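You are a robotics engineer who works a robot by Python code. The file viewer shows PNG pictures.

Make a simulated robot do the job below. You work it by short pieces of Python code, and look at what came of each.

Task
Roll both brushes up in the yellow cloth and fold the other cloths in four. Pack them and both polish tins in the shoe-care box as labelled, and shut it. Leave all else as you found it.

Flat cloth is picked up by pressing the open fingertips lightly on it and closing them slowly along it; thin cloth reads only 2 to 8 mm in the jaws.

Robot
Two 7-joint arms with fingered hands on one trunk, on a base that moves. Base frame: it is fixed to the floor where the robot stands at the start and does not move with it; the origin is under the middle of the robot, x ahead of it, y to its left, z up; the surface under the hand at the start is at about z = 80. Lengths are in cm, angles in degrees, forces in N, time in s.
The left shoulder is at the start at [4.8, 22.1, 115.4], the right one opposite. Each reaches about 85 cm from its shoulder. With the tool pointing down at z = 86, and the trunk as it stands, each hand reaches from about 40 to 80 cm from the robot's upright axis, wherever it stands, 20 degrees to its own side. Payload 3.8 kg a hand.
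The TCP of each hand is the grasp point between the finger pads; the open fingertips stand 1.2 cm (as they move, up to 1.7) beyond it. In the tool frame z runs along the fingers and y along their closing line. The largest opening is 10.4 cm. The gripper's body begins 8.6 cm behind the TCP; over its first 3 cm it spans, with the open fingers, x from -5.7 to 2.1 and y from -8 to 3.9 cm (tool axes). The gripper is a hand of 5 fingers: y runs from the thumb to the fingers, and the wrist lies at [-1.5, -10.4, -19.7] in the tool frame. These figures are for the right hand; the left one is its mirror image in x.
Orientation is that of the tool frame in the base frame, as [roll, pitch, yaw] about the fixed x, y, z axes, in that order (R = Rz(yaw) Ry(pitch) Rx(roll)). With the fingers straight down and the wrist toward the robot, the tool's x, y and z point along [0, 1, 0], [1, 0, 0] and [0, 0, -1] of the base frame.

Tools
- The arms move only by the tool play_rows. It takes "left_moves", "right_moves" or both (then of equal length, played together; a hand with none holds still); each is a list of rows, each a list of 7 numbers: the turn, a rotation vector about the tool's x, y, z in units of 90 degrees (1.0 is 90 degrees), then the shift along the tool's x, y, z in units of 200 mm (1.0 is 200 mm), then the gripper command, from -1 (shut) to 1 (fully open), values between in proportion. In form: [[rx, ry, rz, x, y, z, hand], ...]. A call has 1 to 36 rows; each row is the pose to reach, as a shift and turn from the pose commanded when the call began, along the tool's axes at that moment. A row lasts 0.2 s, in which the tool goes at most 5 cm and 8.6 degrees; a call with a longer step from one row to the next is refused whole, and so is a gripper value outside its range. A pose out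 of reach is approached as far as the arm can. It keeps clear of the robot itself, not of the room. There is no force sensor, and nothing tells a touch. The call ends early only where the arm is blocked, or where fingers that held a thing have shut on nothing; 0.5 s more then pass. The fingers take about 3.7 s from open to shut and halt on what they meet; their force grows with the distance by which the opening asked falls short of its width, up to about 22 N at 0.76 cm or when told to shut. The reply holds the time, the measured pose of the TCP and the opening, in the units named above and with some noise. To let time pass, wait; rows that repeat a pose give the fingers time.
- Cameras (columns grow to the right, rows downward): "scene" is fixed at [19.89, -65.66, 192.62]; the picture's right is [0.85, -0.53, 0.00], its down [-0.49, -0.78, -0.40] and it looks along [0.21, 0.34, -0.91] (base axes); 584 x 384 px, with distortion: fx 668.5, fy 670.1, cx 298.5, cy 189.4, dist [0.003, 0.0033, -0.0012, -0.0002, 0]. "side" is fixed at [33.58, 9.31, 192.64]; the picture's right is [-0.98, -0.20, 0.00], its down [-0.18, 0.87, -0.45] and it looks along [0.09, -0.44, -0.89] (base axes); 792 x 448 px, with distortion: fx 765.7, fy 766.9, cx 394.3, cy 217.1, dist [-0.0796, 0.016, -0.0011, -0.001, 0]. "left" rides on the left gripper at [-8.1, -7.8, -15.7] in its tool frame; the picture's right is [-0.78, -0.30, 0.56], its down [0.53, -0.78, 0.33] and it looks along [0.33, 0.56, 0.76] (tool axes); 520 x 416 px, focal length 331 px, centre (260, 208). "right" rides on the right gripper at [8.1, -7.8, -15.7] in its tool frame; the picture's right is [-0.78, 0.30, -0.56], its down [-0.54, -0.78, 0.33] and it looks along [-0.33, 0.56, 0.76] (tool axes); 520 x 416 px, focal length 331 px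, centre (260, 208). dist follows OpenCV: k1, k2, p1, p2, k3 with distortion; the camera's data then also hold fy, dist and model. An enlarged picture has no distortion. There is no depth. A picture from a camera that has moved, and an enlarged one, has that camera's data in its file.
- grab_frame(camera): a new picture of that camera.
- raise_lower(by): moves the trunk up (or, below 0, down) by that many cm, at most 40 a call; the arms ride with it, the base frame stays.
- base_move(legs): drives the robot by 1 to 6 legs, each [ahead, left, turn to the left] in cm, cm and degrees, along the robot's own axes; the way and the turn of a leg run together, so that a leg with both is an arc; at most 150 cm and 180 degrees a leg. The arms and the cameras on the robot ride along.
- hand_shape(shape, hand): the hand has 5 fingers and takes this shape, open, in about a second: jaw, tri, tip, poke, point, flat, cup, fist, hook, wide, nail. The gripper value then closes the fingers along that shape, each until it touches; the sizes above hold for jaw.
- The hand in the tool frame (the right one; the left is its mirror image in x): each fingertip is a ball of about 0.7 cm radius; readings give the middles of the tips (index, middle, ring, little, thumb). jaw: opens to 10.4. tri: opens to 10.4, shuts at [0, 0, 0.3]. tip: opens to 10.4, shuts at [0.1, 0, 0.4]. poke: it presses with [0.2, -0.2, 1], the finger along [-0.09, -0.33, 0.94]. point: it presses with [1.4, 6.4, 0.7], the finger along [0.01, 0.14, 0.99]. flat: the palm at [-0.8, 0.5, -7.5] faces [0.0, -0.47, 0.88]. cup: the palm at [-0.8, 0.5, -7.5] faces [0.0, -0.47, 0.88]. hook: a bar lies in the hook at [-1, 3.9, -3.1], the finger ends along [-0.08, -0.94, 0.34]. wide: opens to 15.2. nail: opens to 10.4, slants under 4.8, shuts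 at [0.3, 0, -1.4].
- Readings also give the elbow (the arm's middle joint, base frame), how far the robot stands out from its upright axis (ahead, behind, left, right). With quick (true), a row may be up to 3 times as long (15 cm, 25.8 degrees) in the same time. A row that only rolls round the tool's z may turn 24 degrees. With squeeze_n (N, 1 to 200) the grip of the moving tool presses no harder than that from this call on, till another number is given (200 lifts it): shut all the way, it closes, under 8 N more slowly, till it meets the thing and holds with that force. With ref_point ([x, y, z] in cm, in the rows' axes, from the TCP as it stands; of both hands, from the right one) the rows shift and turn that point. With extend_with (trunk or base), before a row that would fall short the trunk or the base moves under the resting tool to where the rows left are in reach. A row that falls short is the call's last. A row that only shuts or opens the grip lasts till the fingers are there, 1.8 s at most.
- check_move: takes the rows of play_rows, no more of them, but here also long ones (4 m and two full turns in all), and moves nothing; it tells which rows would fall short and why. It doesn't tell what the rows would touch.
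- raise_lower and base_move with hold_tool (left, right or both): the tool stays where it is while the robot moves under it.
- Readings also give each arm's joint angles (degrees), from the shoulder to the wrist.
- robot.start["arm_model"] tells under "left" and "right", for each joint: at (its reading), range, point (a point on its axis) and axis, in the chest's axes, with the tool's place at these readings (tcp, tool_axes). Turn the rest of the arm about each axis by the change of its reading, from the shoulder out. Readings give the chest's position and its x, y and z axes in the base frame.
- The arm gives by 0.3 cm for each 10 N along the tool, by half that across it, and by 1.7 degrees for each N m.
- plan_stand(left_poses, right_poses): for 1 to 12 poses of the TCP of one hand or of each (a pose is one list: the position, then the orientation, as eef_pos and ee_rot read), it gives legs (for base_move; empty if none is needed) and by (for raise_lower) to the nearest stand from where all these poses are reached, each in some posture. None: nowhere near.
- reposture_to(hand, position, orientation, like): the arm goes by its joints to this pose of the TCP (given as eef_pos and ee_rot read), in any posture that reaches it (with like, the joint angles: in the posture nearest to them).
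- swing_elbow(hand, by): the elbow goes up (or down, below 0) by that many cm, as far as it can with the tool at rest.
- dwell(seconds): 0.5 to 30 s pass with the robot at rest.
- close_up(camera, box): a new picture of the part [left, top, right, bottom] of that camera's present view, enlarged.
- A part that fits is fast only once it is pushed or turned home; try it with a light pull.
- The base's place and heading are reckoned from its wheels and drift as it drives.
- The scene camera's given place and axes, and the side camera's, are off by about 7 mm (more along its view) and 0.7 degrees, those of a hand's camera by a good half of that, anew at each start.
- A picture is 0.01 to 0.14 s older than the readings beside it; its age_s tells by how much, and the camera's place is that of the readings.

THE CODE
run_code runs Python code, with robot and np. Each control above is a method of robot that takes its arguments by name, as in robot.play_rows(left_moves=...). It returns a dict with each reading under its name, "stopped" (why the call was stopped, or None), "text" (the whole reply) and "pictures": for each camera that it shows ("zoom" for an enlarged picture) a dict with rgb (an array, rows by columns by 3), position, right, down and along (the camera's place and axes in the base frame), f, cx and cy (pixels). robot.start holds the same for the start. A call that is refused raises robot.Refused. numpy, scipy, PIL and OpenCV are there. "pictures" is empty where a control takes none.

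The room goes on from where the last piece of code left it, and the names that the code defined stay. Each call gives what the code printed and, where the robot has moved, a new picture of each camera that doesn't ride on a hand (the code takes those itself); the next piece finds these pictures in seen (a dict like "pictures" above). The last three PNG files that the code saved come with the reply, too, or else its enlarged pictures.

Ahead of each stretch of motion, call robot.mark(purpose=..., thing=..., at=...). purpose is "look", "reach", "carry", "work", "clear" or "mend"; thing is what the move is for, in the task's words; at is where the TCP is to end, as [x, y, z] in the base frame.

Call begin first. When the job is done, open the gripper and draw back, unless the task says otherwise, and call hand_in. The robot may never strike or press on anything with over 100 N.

Request:
begin()

```text
The code runs in /workdir/runs/start0.
clock: 0.0
left_eef_pos: [49.34, -7.25, 103.77]
left_ee_rot: [179.8, -0.1, 89.9]
left_gripper_width: 10.38
left_shape: jaw
left_fingertips: [[-0.68, 5.85, 0.35], [1.15, 5.84, 0.33], [2.8, 5.99, 0.01], [4.36, 5.73, -1.84], [-0.02, -5.93, 0.09]]
left_joint angles: [99.4, 13.6, -78.6, 99.5, 56.2, -96.9, 80.2]
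left_elbow: [33.89, 26.18, 116.88]
right_eef_pos: [37.38, -49.25, 95.46]
right_ee_rot: [-179.6, 0.1, 89.8]
right_gripper_width: 10.38
right_shape: jaw
right_fingertips: [[0.57, 5.8, 0.32], [-1.07, 5.86, 0.5], [-2.84, 5.9, 0.05], [-4.24, 5.68, -1.9], [-0.1, -5.96, 0.17]]
right_joint angles: [22.5, 136.9, -49.2, 120.1, -31.6, 15.0, 149.5]
right_elbow: [1.61, -43.7, 135.01]
trunk travel left (down, up): [-23.2, 22.5]
robot x, y, heading: [-0.12, 0.29, 0.2]
stands out: [57.0, 32.0, 32.0, 56.0]
chest position: [0.9, -0.02, 115.89]
chest axes: [[0.9911, 0.0001, -0.1334], [0.0, 1.0, 0.0001], [0.1334, -0.0001, 0.9911]]
at 0 s; pictures: scene, side
```

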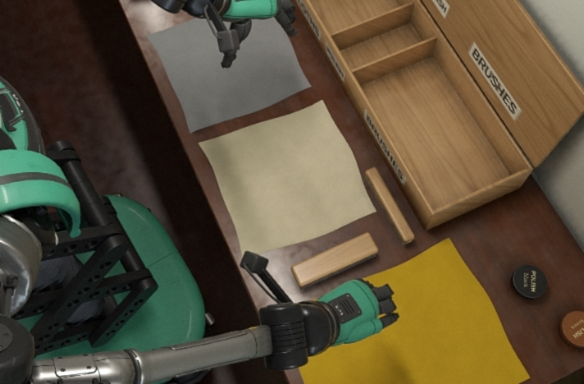

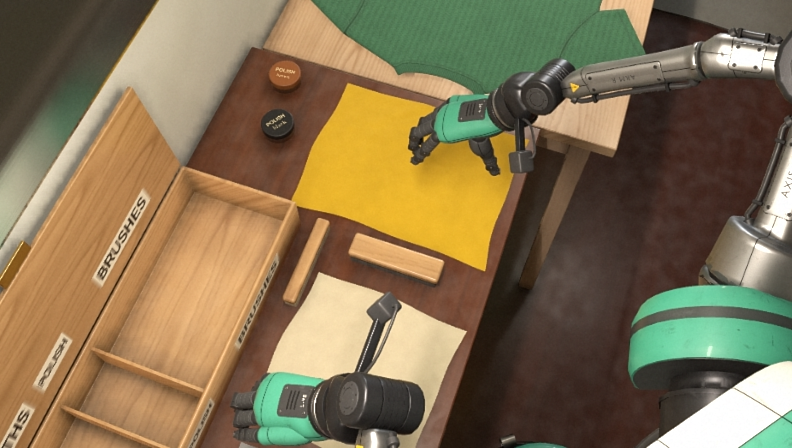

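```python
import numpy as np, cv2
from PIL import Image
print(robot.start.keys())
print(robot.start['text'])
for k,v in robot.start['pictures'].items():
    print(k, {a:(b if a!='rgb' else b.shape) for a,b in v.items()})
print(robot.start['arm_model'])
def save(p,name,s=1):
    im=Image.fromarray(np.asarray(p['rgb']).astype(np.uint8))
    if s!=1: im=im.resize((int(im.width*s),int(im.height*s)),Image.LANCZOS)
    im.save(name)
L=robot.grab_frame(camera='left'); R=robot.grab_frame(camera='right')
print(L['pictures'].keys())
save(L['pictures']['left'],'l.png',2); save(R['pictures']['right'],'r.png',2)
print({a:(b if a!='rgb' else b.shape) for a,b in L['pictures']['left'].items()})
```

```text
dict_keys(['stopped', 'text', 'clock', 'left_eef_pos', 'left_ee_rot', 'left_gripper_width', 'left_shape', 'left_fingertips', 'left_joint angles', 'left_elbow', 'right_eef_pos', 'right_ee_rot', 'right_gripper_width', 'right_shape', 'right_fingertips', 'right_joint angles', 'right_elbow', 'trunk travel left (down, up)', 'robot x, y, heading', 'stands out', 'chest position', 'chest axes', 'pictures', 'arm_model'])
clock: 0.0
left_eef_pos: [49.34, -7.25, 103.77]
left_ee_rot: [179.8, -0.1, 89.9]
left_gripper_width: 10.38
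left_shape: jaw
left_fingertips: [[-0.68, 5.85, 0.35], [1.15, 5.84, 0.33], [2.8, 5.99, 0.01], [4.36, 5.73, -1.84], [-0.02, -5.93, 0.09]]
left_joint angles: [99.4, 13.6, -78.6, 99.5, 56.2, -96.9, 80.2]
left_elbow: [33.89, 26.18, 116.88]
right_eef_pos: [37.38, -49.25, 95.46]
right_ee_rot: [-179.6, 0.1, 89.8]
right_gripper_width: 10.38
right_shape: jaw
right_fingertips: [[0.57, 5.8, 0.32], [-1.07, 5.86, 0.5], [-2.84, 5.9, 0.05], [-4.24, 5.68, -1.9], [-0.1, -5.96, 0.17]]
right_joint angles: [22.5, 136.9, -49.2, 120.1, -31.6, 15.0, 149.5]
right_elbow: [1.61, -43.7, 135.01]
trunk travel left (down, up): [-23.2, 22.5]
robot x, y, heading: [-0.12, 0.29, 0.2]
stands out: [57.0, 32.0, 32.0, 56.0]
chest position: [0.9, -0.02, 115.89]
chest axes: [[0.9911, 0.0001, -0.1334], [0.0, 1.0, 0.0001], [0.1334, -0.0001, 0.9911]]
scene {'position': array([ 19.89, -65.66, 192.62]), 'right': array([ 0.8472, -0.5313,  0.    ]), 'down': array([-0.486 , -0.775 , -0.4039]), 'along': array([ 0.2146,  0.3422, -0.9148]), 'f': 668.5, 'cx': 298.5, 'cy': 189.4, 'fy': 670.1, 'dist': array([ 0.003 ,  0.0033, -0.0012, -0.0002,  0.    ]), 'model': 'radial', 'age_s': 0.076, 'rgb': (384, 584, 3)}
right {'position': array([ 29.77, -41.08, 111.28]), 'right': array([ 0.2985, -0.7763,  0.5551]), 'down': array([-0.7807, -0.5332, -0.3258]), 'along': array([ 0.5489, -0.3361, -0.7653]), 'f': 331.3, 'cx': 260.0, 'cy': 208.0, 'age_s': 0.094, 'rgb': (416, 520, 3)}
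left {'position': array([ 41.43, -15.46, 119.42]), 'right': array([-0.2954, -0.7743, -0.5597]), 'down': array([-0.7745,  0.537 , -0.3342]), 'along': array([ 0.5593,  0.3348, -0.7584]), 'f': 331.3, 'cx': 260.0, 'cy': 208.0, 'age_s': 0.078, 'rgb': (416, 520, 3)}
side {'position': array([ 33.58,   9.31, 192.64]), 'right': array([-0.9791, -0.2034,  0.    ]), 'down': array([-0.1813,  0.873 , -0.4529]), 'along': array([ 0.0921, -0.4434, -0.8916]), 'f': 765.7, 'cx': 394.3, 'cy': 217.1, 'fy': 766.9, 'dist': array([-0.0796,  0.016 , -0.0011, -0.001 ,  0.    ]), 'model': 'radial', 'age_s': 0.092, 'rgb': (448, 792, 3)}
{'left': {'at': [99.38, 13.58, -78.61, 99.51, 56.2, -96.86, 80.17], 'range': [[-66.0, 170.0], [-23.0, 147.0], [-147.0, 147.0], [2.0, 144.0], [-164.0, 164.0], [-115.0, 115.0], [-172.0, 172.0]], 'point': [[3.97, 15.22, 0.02], [3.97, 22.12, 0.02], [12.38, 24.18, 1.41], [32.55, 26.16, 5.34], [35.8, 16.11, 8.05], [36.55, -5.71, 12.58], [40.44, -5.71, 8.68]], 'axis': [[0.0, -1.0, 0.0001], [-0.1632, 0.0001, 0.9866], [-0.959, -0.2349, -0.1586], [0.2057, -0.1921, -0.9596], [-0.0337, 0.9786, -0.2031], [-0.6982, -0.1685, -0.6958], [-0.7059, 0.0006, 0.7083]], 'slides': [False, False, False, False, False, False, False], 'tcp': [49.61, -7.22, -5.53], 'tool_axes': [[0.0021, 1.0, 0.0013], [0.9905, -0.0022, 0.1375], [0.1375, 0.001, -0.9905]]}, 'right': {'at': [22.47, 136.93, -49.17, 120.14, -31.56, 15.05, 149.52], 'range': [[-66.0, 170.0], [-23.0, 147.0], [-147.0, 147.0], [2.0, 144.0], [-164.0, 164.0], [-115.0, 115.0], [-172.0, 172.0]], 'point': [[3.97, -15.19, 0.03], [3.97, -22.1, 0.03], [1.52, -28.08, 5.94], [-1.81, -43.67, 19.07], [7.41, -47.66, 14.83], [26.0, -50.67, 2.89], [29.84, -50.69, -1.05]], 'axis': [[0.0, -1.0, 0.0001], [-0.924, 0.0, -0.3825], [-0.2794, -0.6828, 0.675], [0.5283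, 0.4777, 0.7019], [0.8337, -0.1351, -0.5355], [0.3659, 0.8614, 0.3524], [0.6977, -0.0034, -0.7164]], 'slides': [False, False, False, False, False, False, False], 'tcp': [38.86, -49.24, -15.36], 'tool_axes': [[0.0029, 1.0, -0.0018], [0.992, -0.0027, 0.1261], [0.1261, -0.0022, -0.992]]}}
dict_keys(['left'])
{'position': array([ 41.43, -15.46, 119.42]), 'right': array([-0.2954, -0.7743, -0.5597]), 'down': array([-0.7745,  0.537 , -0.3342]), 'along': array([ 0.5593,  0.3348, -0.7584]), 'f': 331.3, 'cx': 260.0, 'cy': 208.0, 'age_s': 0.078, 'rgb': (416, 520, 3)}
at 0 s; pictures: l.png, r.png
```

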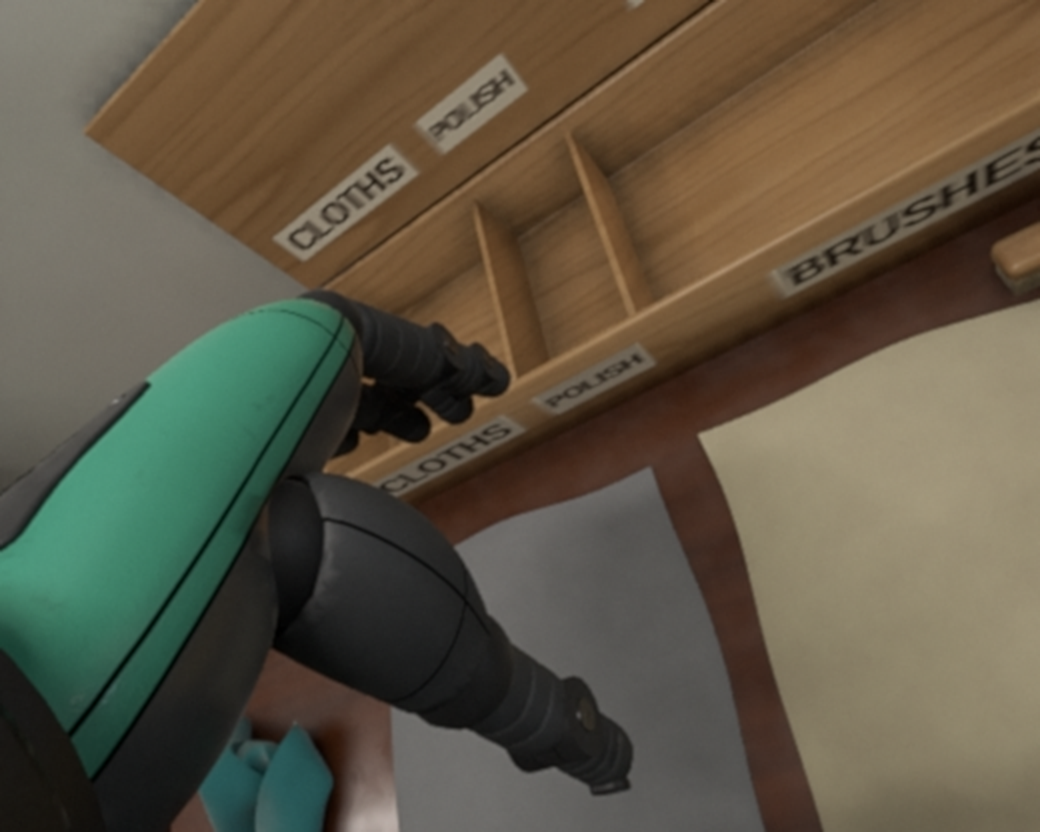

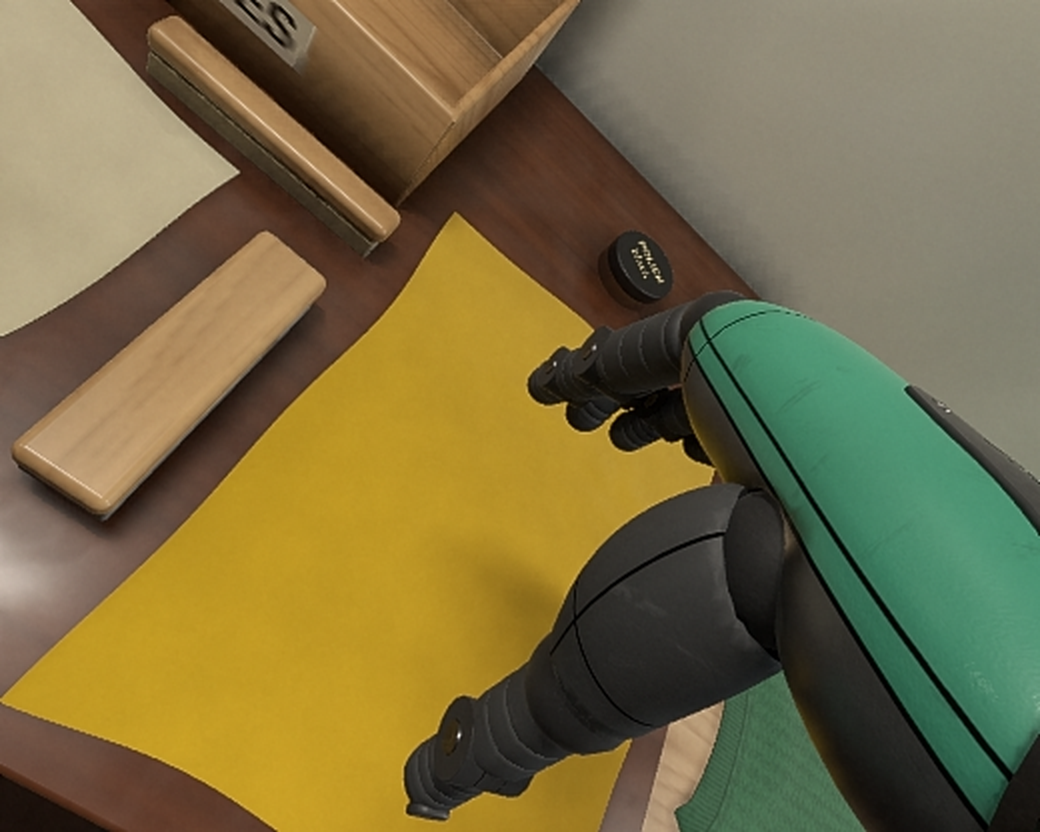

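```python
from scipy.spatial.transform import Rotation as Rot
from PIL import ImageDraw
def Kd(p):
    K=np.array([[p['f'],0,p['cx']],[0,p.get('fy',p['f']),p['cy']],[0,0,1.]])
    d=np.array(p['dist'],float) if p.get('dist') is not None else np.zeros(5)
    return K,d
def Rc(p): return np.array([p['right'],p['down'],p['along']],float)
def ray(p,u,v):
    K,d=Kd(p)
    xy=cv2.undistortPoints(np.array([[[u,v]]],float),K,d)[0,0]
    r=Rc(p).T@np.array([xy[0],xy[1],1.]); return np.array(p['position'],float), r/np.linalg.norm(r)
def onz(p,u,v,z=80):
    o,r=ray(p,u,v); return o+r*(z-o[2])/r[2]
def proj(p,P):
    P=np.atleast_2d(np.array(P,float)); K,d=Kd(p)
    c=(P-np.array(p['position']))@Rc(p).T
    x=c[:,0]/c[:,2]; y=c[:,1]/c[:,2]; r2=x*x+y*y
    k=1+d[0]*r2+d[1]*r2*r2
    xd=x*k+2*d[2]*x*y+d[3]*(r2+2*x*x); yd=y*k+d[2]*(r2+2*y*y)+2*d[3]*x*y
    uv=np.stack([K[0,0]*xd+K[0,2],K[1,1]*yd+K[1,2]],1)
    uv[(c[:,2]<=0)|(r2>1.5)]=-1e4
    return uv
def tri(*obs):
    A=np.zeros((3,3)); b=np.zeros(3)
    rs=[ray(*o) for o in obs]
    for o,r in rs:
        M=np.eye(3)-np.outer(r,r); A+=M; b+=M@o
    P=np.linalg.solve(A,b)
    return P.round(2),[round(float(np.linalg.norm(np.cross(P-o,r))),2) for o,r in rs]
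def top(p,name,z=80,xr=(20,100),yr=(-85,35),s=9,grid=10):
    # picture: up=+x, left=+y
    W=int((yr[1]-yr[0])*s); H=int((xr[1]-xr[0])*s)
    yy=yr[1]-(np.arange(W)+.5)/s; xx=xr[1]-(np.arange(H)+.5)/s
    Y,X=np.meshgrid(yy,xx)
    uv=proj(p,np.stack([X.ravel(),Y.ravel(),np.full(X.size,z)],1)).astype(np.float32)
    im=cv2.remap(np.asarray(p['rgb']).astype(np.uint8),uv[:,0].reshape(H,W),uv[:,1].reshape(H,W),cv2.INTER_CUBIC)
    raw=im.copy()
    I=Image.fromarray(im); D=ImageDraw.Draw(I,'RGBA')
    if grid:
      for x in range(int(np.ceil(xr[0]/grid)*grid),int(xr[1])+1,grid):
        v=(xr[1]-x)*s; D.line([(0,v),(W,v)],fill=(0,255,255,70)); D.text((2,v),str(x),fill=(0,255,255,255))
      for y in range(int(np.ceil(yr[0]/grid)*grid),int(yr[1])+1,grid):
        u=(yr[1]-y)*s; D.line([(u,0),(u,H)],fill=(0,255,255,70)); D.text((u+2,2),str(y),fill=(0,255,255,255))
    if name: I.save(name)
    return raw
P0=robot.start['pictures']
top(P0['scene'],'a.png'); top(P0['side'],'b.png')
top(P0['left'],'c.png',xr=(20,100),yr=(-50,70))
```

```text
at 0 s; pictures: a.png, b.png, c.png
```

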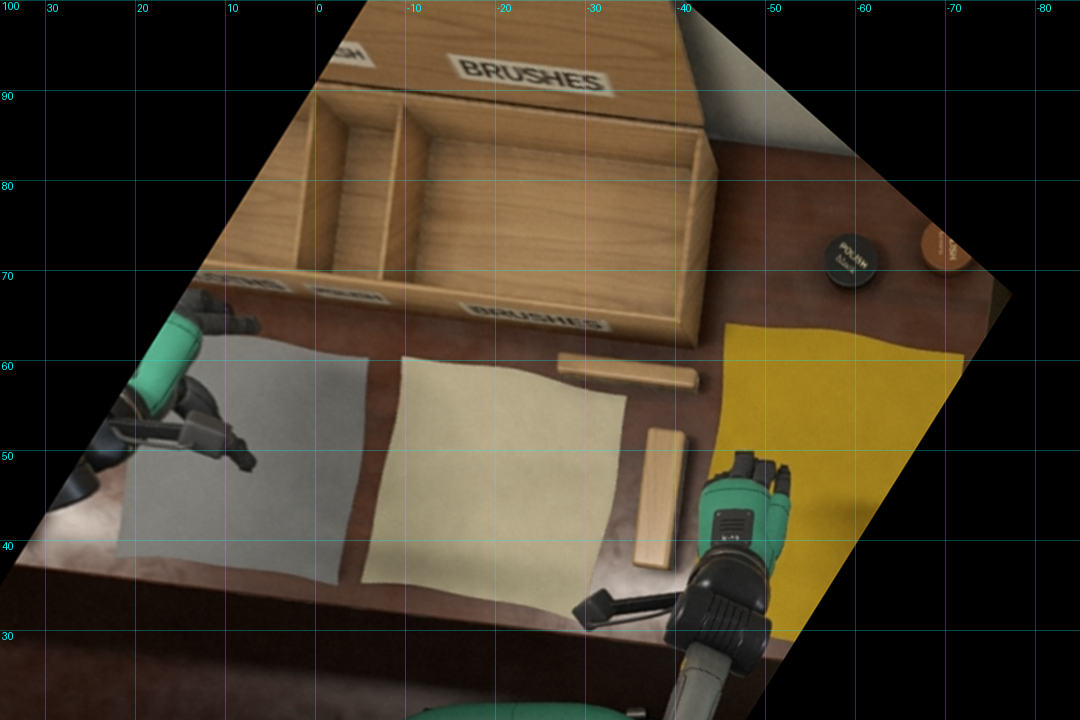

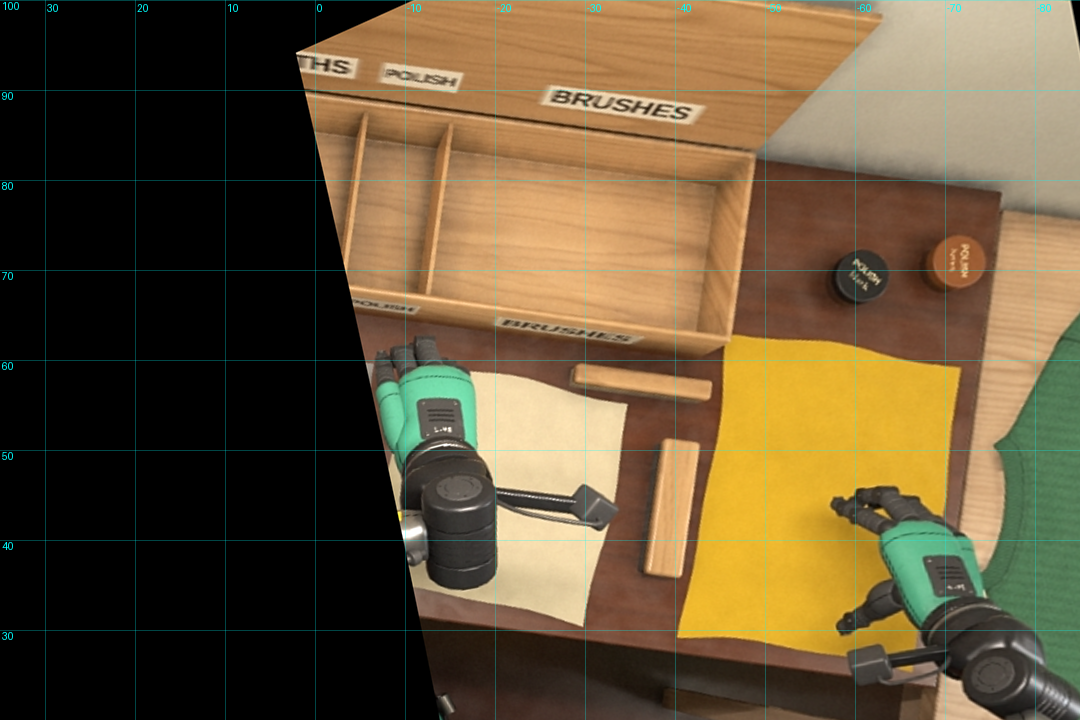

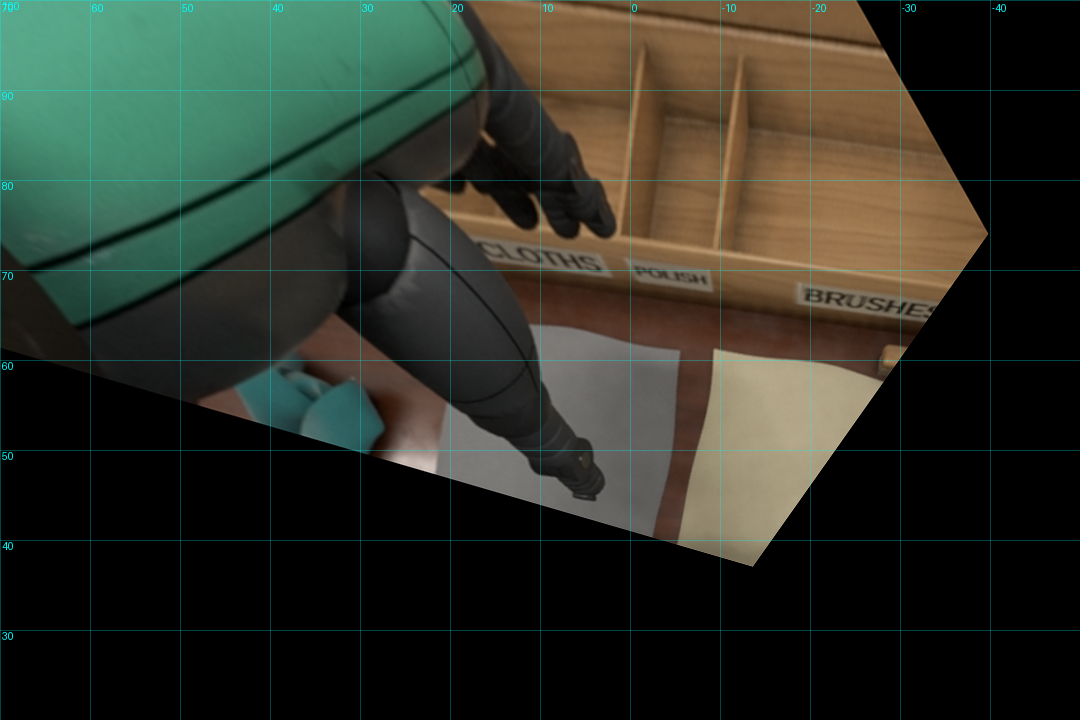

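```python
z=robot.close_up(camera='left',box=[70,330,200,416]); print(z['pictures'].keys(), z['pictures']['zoom']['rgb'].shape); save(z['pictures']['zoom'],'a.png')
z=robot.close_up(camera='scene',box=[280,0,584,240]); save(z['pictures']['zoom'],'b.png')
z=robot.close_up(camera='side',box=[0,60,330,448]); save(z['pictures']['zoom'],'c.png')
```

```text
dict_keys(['zoom']) (416, 520, 3)
at 0 s; pictures: a.png, b.png, c.png
```

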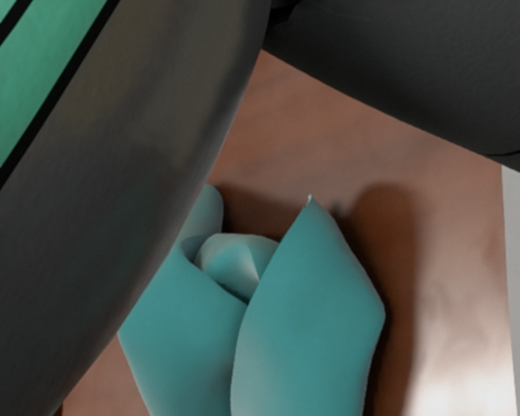

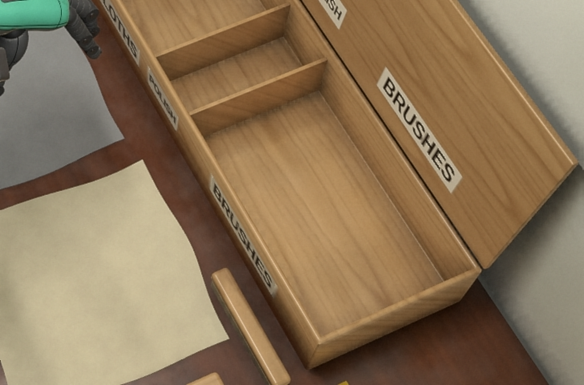

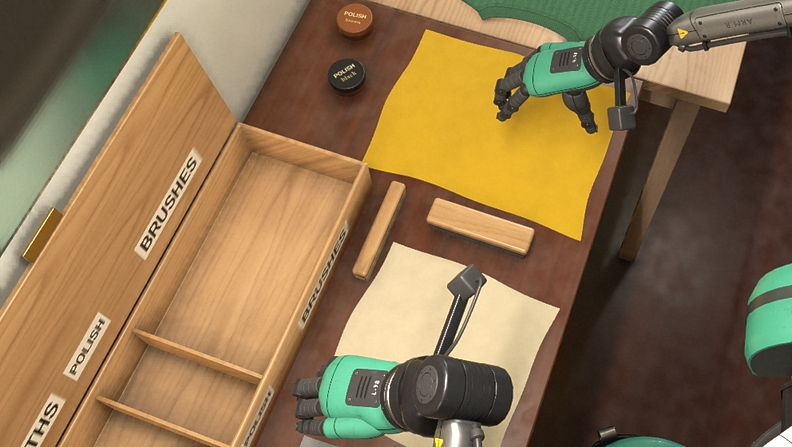

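```python
import time
SZ={'scene':(584,384),'side':(792,448),'left':(520,416),'right':(520,416)}
CORR={}  # camera corrections
def fix(p,cam):
    p=dict(p); p['cam']=cam
    return p
def zoom(cam,box):
    p=robot.close_up(camera=cam,box=[int(b) for b in box])['pictures']['zoom']
    return fix(p,cam)
def grab(cam):
    return fix(robot.grab_frame(camera=cam)['pictures'][cam],cam)
t=time.time()
z=zoom('scene',[280,0,584,240]); print(time.time()-t,{a:(b if a!='rgb' else b.shape) for a,b in z.items()})
def tiles(cam,n=3):
    W,H=SZ[cam]; out=[]
    for i in range(n):
        for j in range(n):
            b=[max(0,i*W/n-6),max(0,j*H/n-6),min(W,(i+1)*W/n+6),min(H,(j+1)*H/n+6)]
            out.append(zoom(cam,b))
    return out
t=time.time()
T0={c:tiles(c,3) for c in ['scene','side']}
T0.update({c:tiles(c,2) for c in ['left','right']})
print(time.time()-t)
def drawgrid(im,xr,yr,s,grid):
    H,W=im.shape[:2]
    I=Image.fromarray(im); D=ImageDraw.Draw(I,'RGBA')
    if grid:
      for x in range(int(np.ceil(xr[0]/grid)*grid),int(xr[1])+1,grid):
        v=(xr[1]-x)*s; D.line([(0,v),(W,v)],fill=(0,255,255,60)); D.text((2,v),str(x),fill=(0,255,255,255))
      for y in range(int(np.ceil(yr[0]/grid)*grid),int(yr[1])+1,grid):
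        u=(yr[1]-y)*s; D.line([(u,0),(u,H)],fill=(0,255,255,60)); D.text((u+2,2),str(y),fill=(0,255,255,255))
    return I
def topm(ps,name,z=80,xr=(20,100),yr=(-85,35),s=9,grid=10):
    W=int((yr[1]-yr[0])*s); H=int((xr[1]-xr[0])*s)
    yy=yr[1]-(np.arange(W)+.5)/s; xx=xr[1]-(np.arange(H)+.5)/s
    Y,X=np.meshgrid(yy,xx); PP=np.stack([X.ravel(),Y.ravel(),np.full(X.size,z)],1)
    out=np.zeros((H,W,3),np.uint8); best=np.zeros((H,W))
    for p in ps:
        uv=proj(p,PP).astype(np.float32); h,w=p['rgb'].shape[:2]
        u=uv[:,0].reshape(H,W); v=uv[:,1].reshape(H,W)
        im=cv2.remap(np.asarray(p['rgb']).astype(np.uint8),u,v,cv2.INTER_LINEAR)
        m=np.minimum(np.minimum(u,w-1-u),np.minimum(v,h-1-v))
        k=m>best; out[k]=im[k]; best[k]=m[k]
    if name: drawgrid(out,xr,yr,s,grid).save(name)
    return out
topm(T0['scene'],'a.png',xr=(20,95),yr=(-80,30),s=12);topm(T0['side'],'b.png',xr=(20,95),yr=(-80,30),s=12);topm(T0['right'],'c.png',xr=(20,95),yr=(-80,30),s=12);
```

```text
0.36188578605651855 {'position': array([ 19.89, -65.66, 192.62]), 'right': array([ 0.8472, -0.5313,  0.    ]), 'down': array([-0.486 , -0.775 , -0.4039]), 'along': array([ 0.2146,  0.3422, -0.9148]), 'f': 1075.6, 'cx': 103.9, 'cy': 303.5, 'age_s': 0.076, 'rgb': (385, 584, 3), 'cam': 'scene'}
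7.020697593688965
at 0 s; pictures: a.png, b.png, c.png
```

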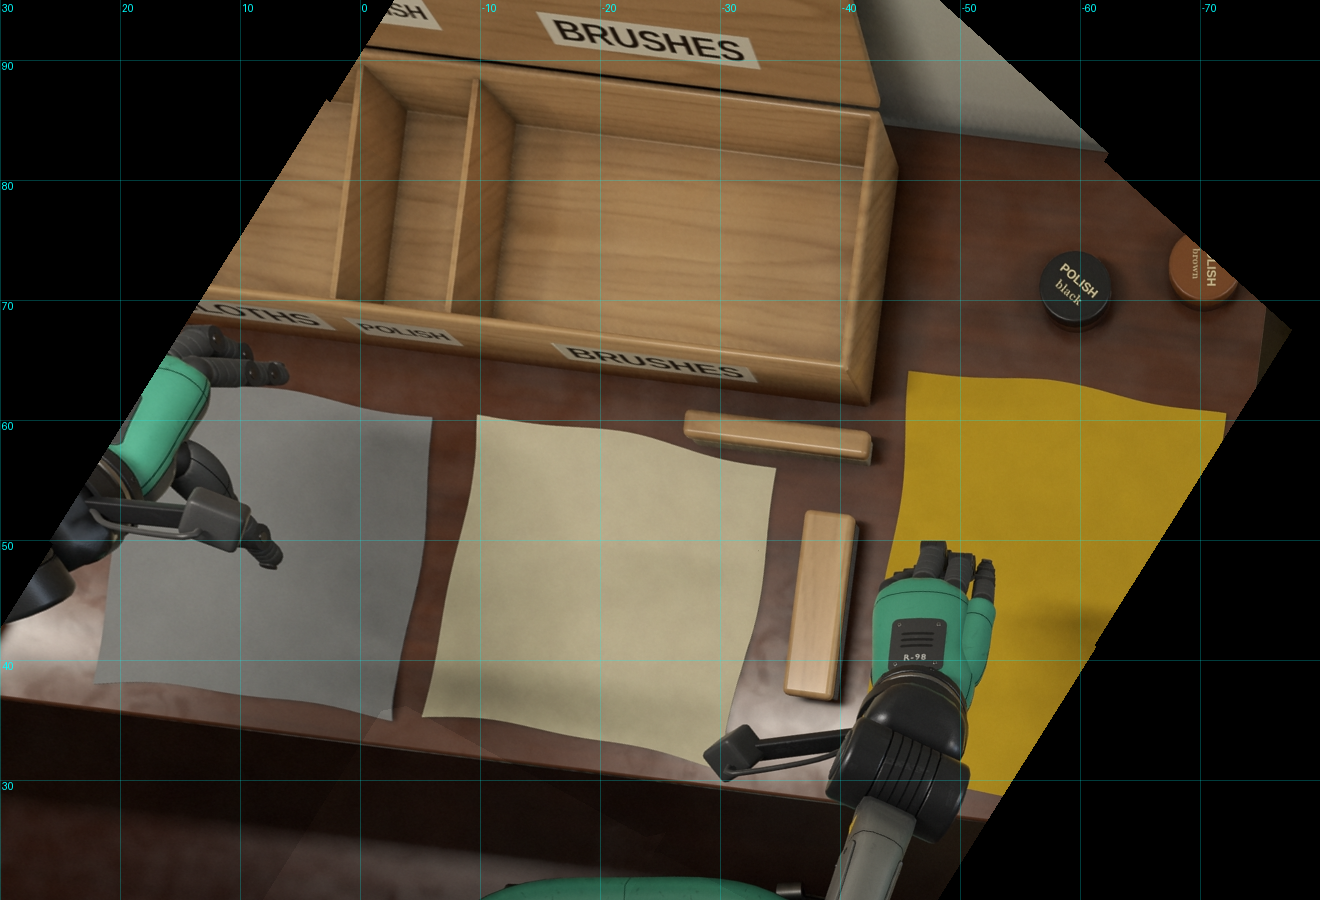

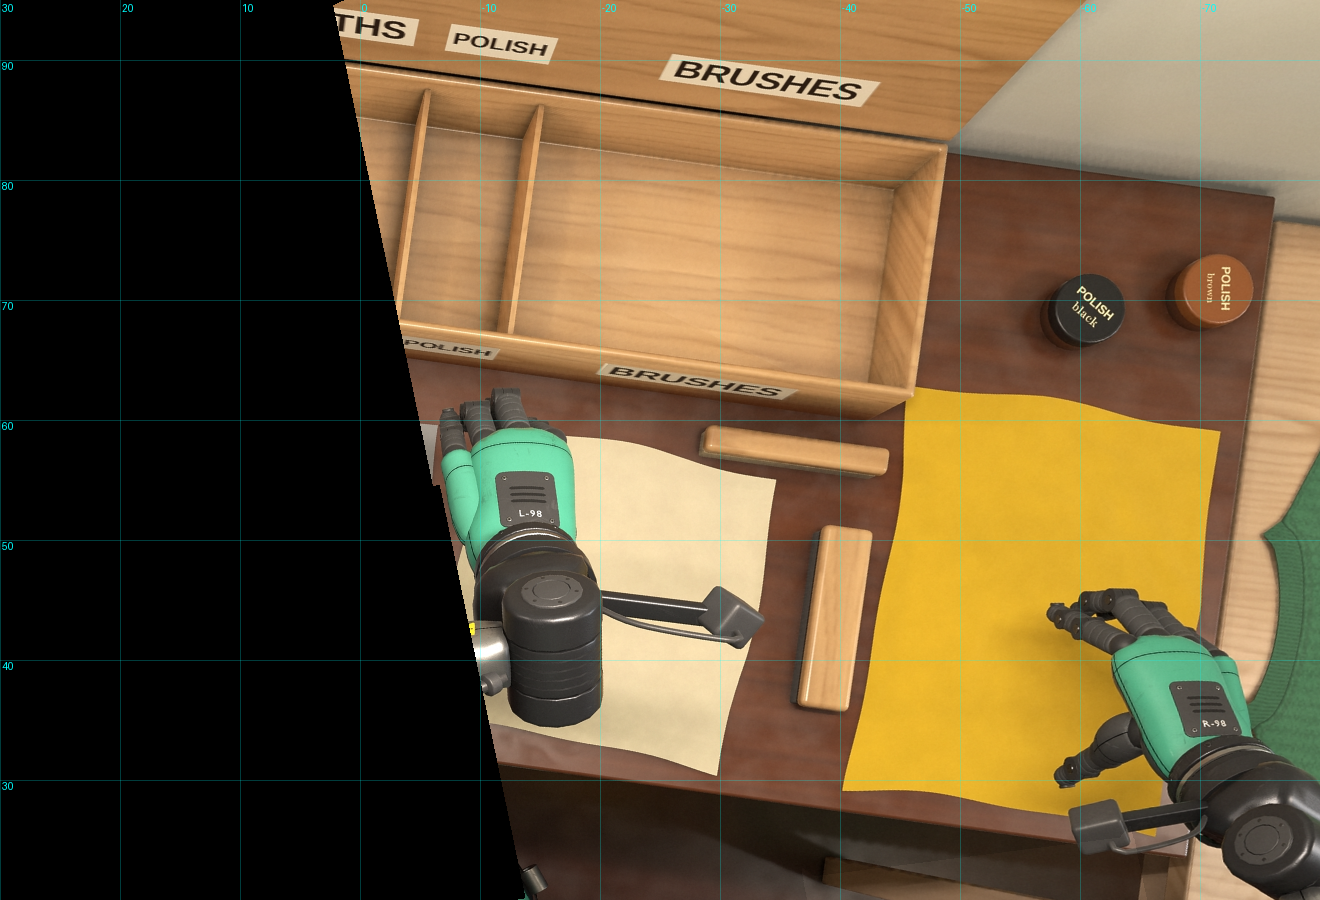

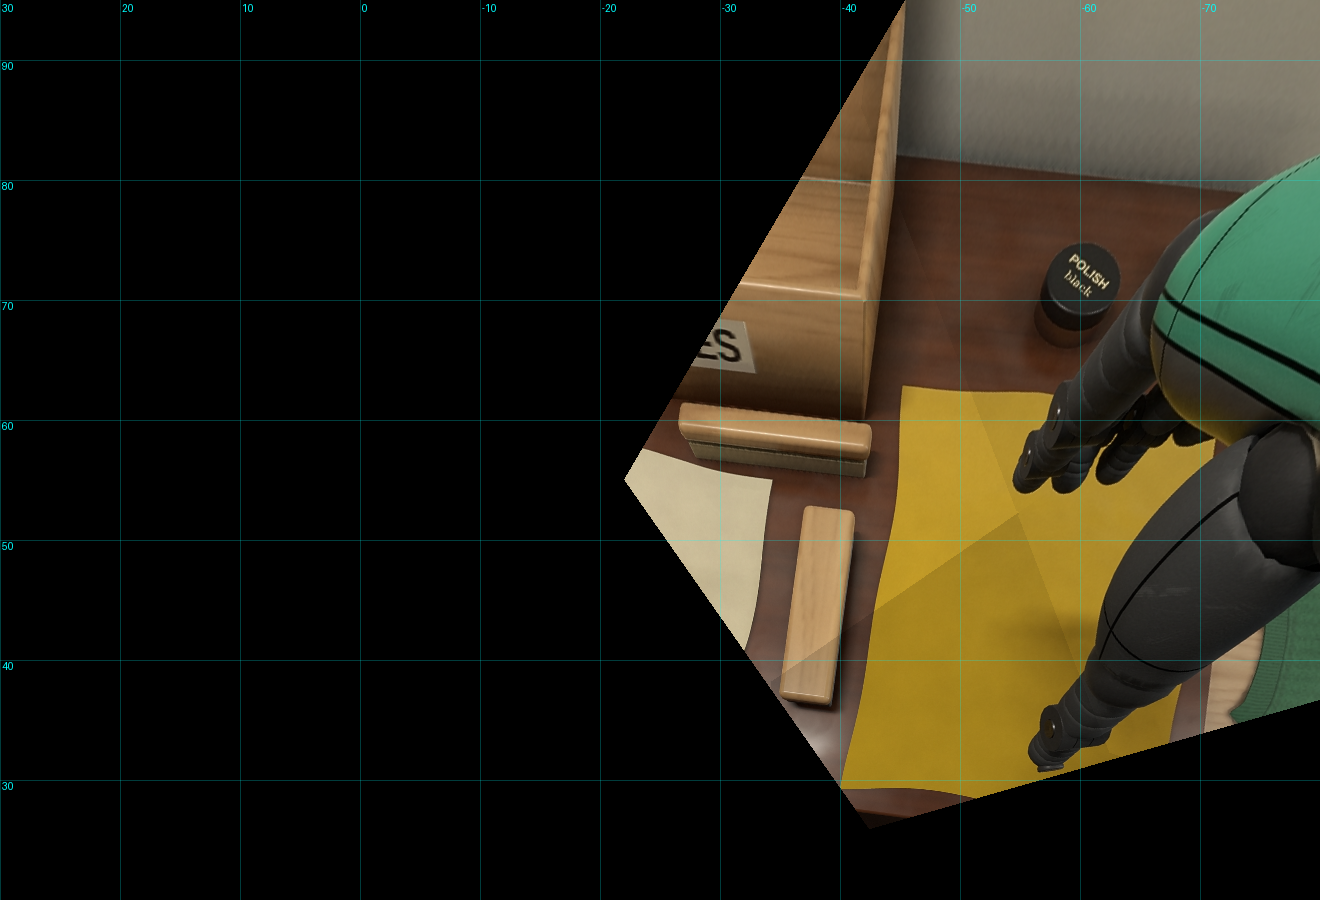

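```python
def Rm(rpy): return Rot.from_euler('xyz',rpy,degrees=True).as_matrix()
S=robot.start
def tipsw(S,h): return np.array(S[h+'_eef_pos'])+np.array(S[h+'_fingertips'])@Rm(S[h+'_ee_rot']).T
def mark_pts(p,pts,name,s=2,r=None):
    I=Image.fromarray(np.asarray(p['rgb']).astype(np.uint8)); I=I.resize((I.width*s,I.height*s),Image.LANCZOS); D=ImageDraw.Draw(I)
    for i,(P,(u,v)) in enumerate(zip(pts,proj(p,pts))):
        u=(u+.5)*s; v=(v+.5)*s
        rr=3 if r is None else r*p['f']*s/np.dot(np.array(P)-p['position'],p['along'])
        D.ellipse([u-rr,v-rr,u+rr,v+rr],outline=(255,0,0)); D.text((u+rr+2,v),str(i),fill=(255,0,0))
    if name: I.save(name)
    return I
def boxaround(cam,P,half):
    W,H=SZ[cam]; p=grab(cam); u,v=proj(p,P)[0]
    hw=half; hh=half*H/W
    u=np.clip(u,hw,W-hw); v=np.clip(v,hh,H-hh)
    return [u-hw,v-hh,u+hw,v+hh]
topm(T0['left'],'a.png',xr=(20,95),yr=(-60,50),s=12)
z1=zoom('side',boxaround('side',S['right_eef_pos'],80)); mark_pts(z1,tipsw(S,'right'),'b.png',s=1,r=.7)
z2=zoom('scene',boxaround('scene',S['left_eef_pos'],70)); mark_pts(z2,tipsw(S,'left'),'c.png',r=.7)
print(proj(z1,tipsw(S,'right')), proj(z2,tipsw(S,'left'))*2)
```

```text
[[205.72218033 215.29195435]
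 [214.34356914 172.76657883]
 [224.62694337 116.42042095]
 [241.81205487  44.53651086]
 [594.63252725 262.12797456]] [[866.02108553 252.01248129]
 [816.39236451 186.73868049]
 [778.6402669  115.21143261]
 [723.22273547   4.94276599]
 [322.7720036  488.84873559]]
at 0 s; pictures: a.png, b.png, c.png
```

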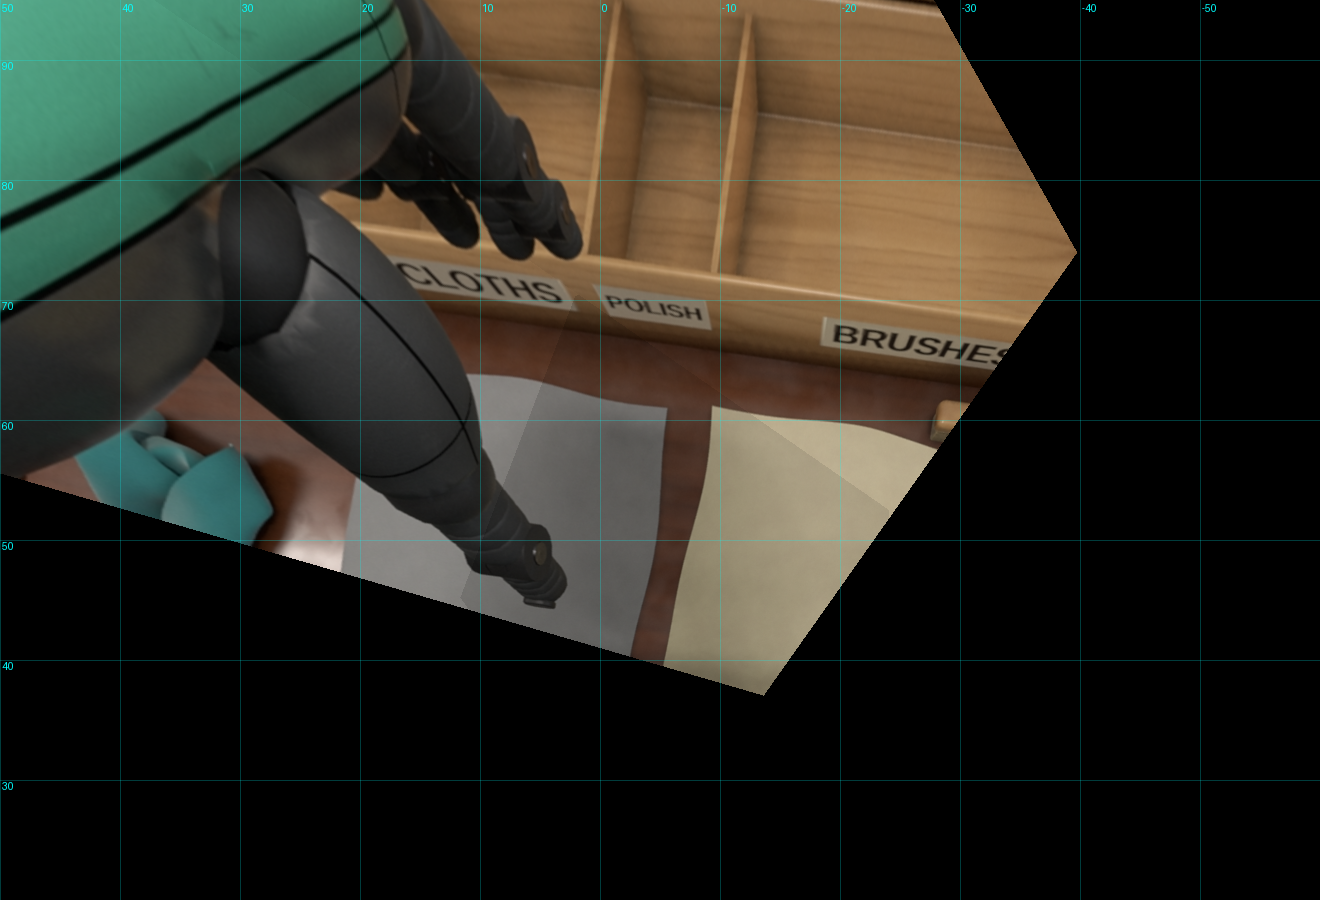

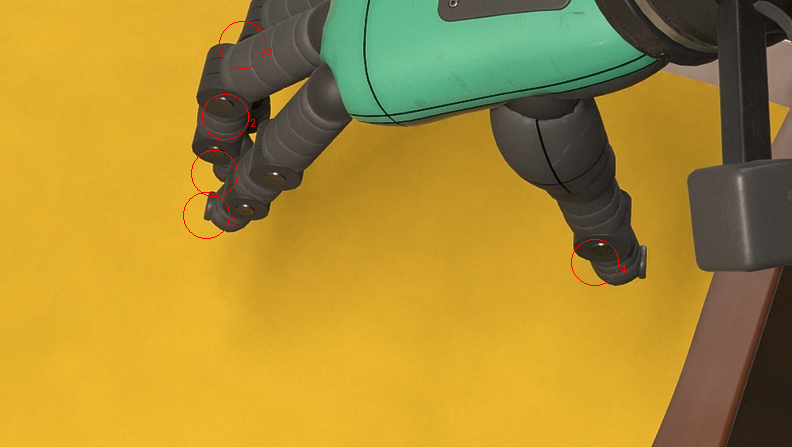

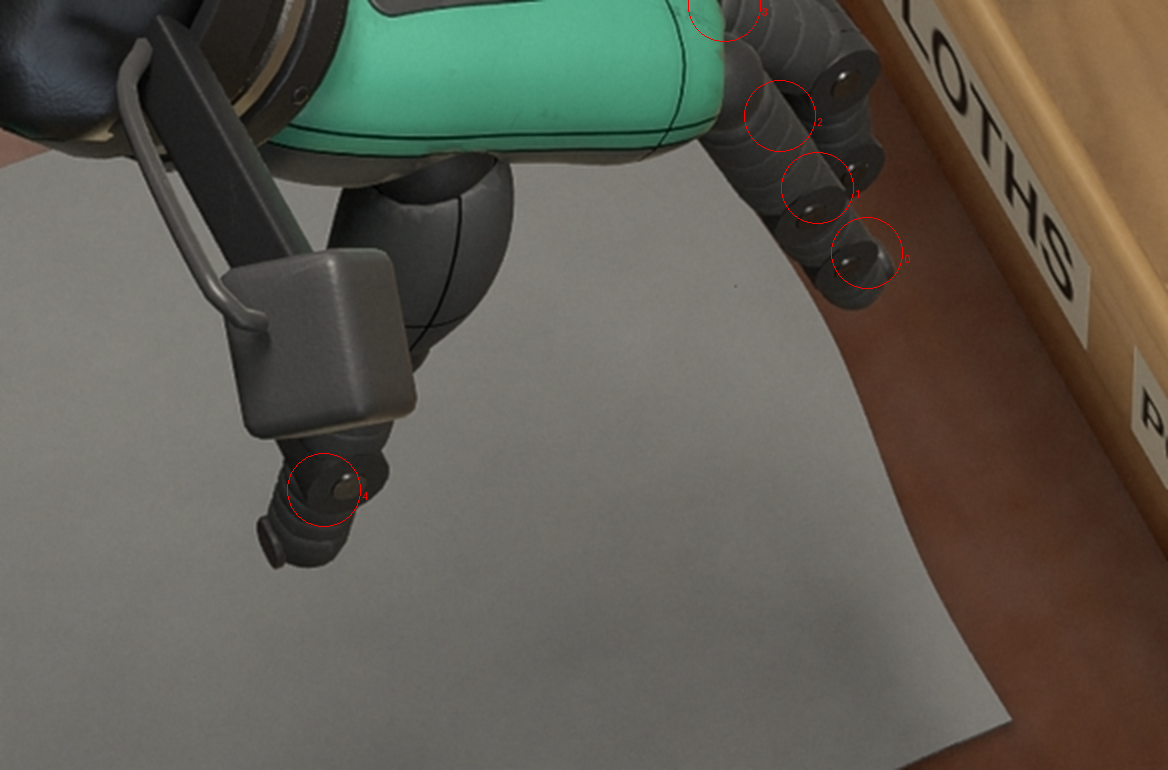

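```python
z3=zoom('right',[170,150,430,416]); mark_pts(z3,tipsw(S,'right'),'a.png',r=.7)
z4=zoom('left',[110,150,370,416]); mark_pts(z4,tipsw(S,'left'),'b.png',r=.7)
print(proj(z3,tipsw(S,'right'))*2, proj(z4,tipsw(S,'left'))*2)
z5=zoom('right',[0,0,260,280]); save(z5,'c.png',2)
```

```text
[[438.31338738 128.73417843]
 [490.56642541 170.49182847]
 [562.26001332 204.75006053]
 [669.40483481 218.71069005]
 [267.11825633 723.48597814]] [[538.82638029 122.09822165]
 [475.40286309 167.94490905]
 [410.40625744 197.50678062]
 [301.79371569 217.85914004]
 [706.30478876 714.95171513]]
at 0 s; pictures: a.png, b.png, c.png
```

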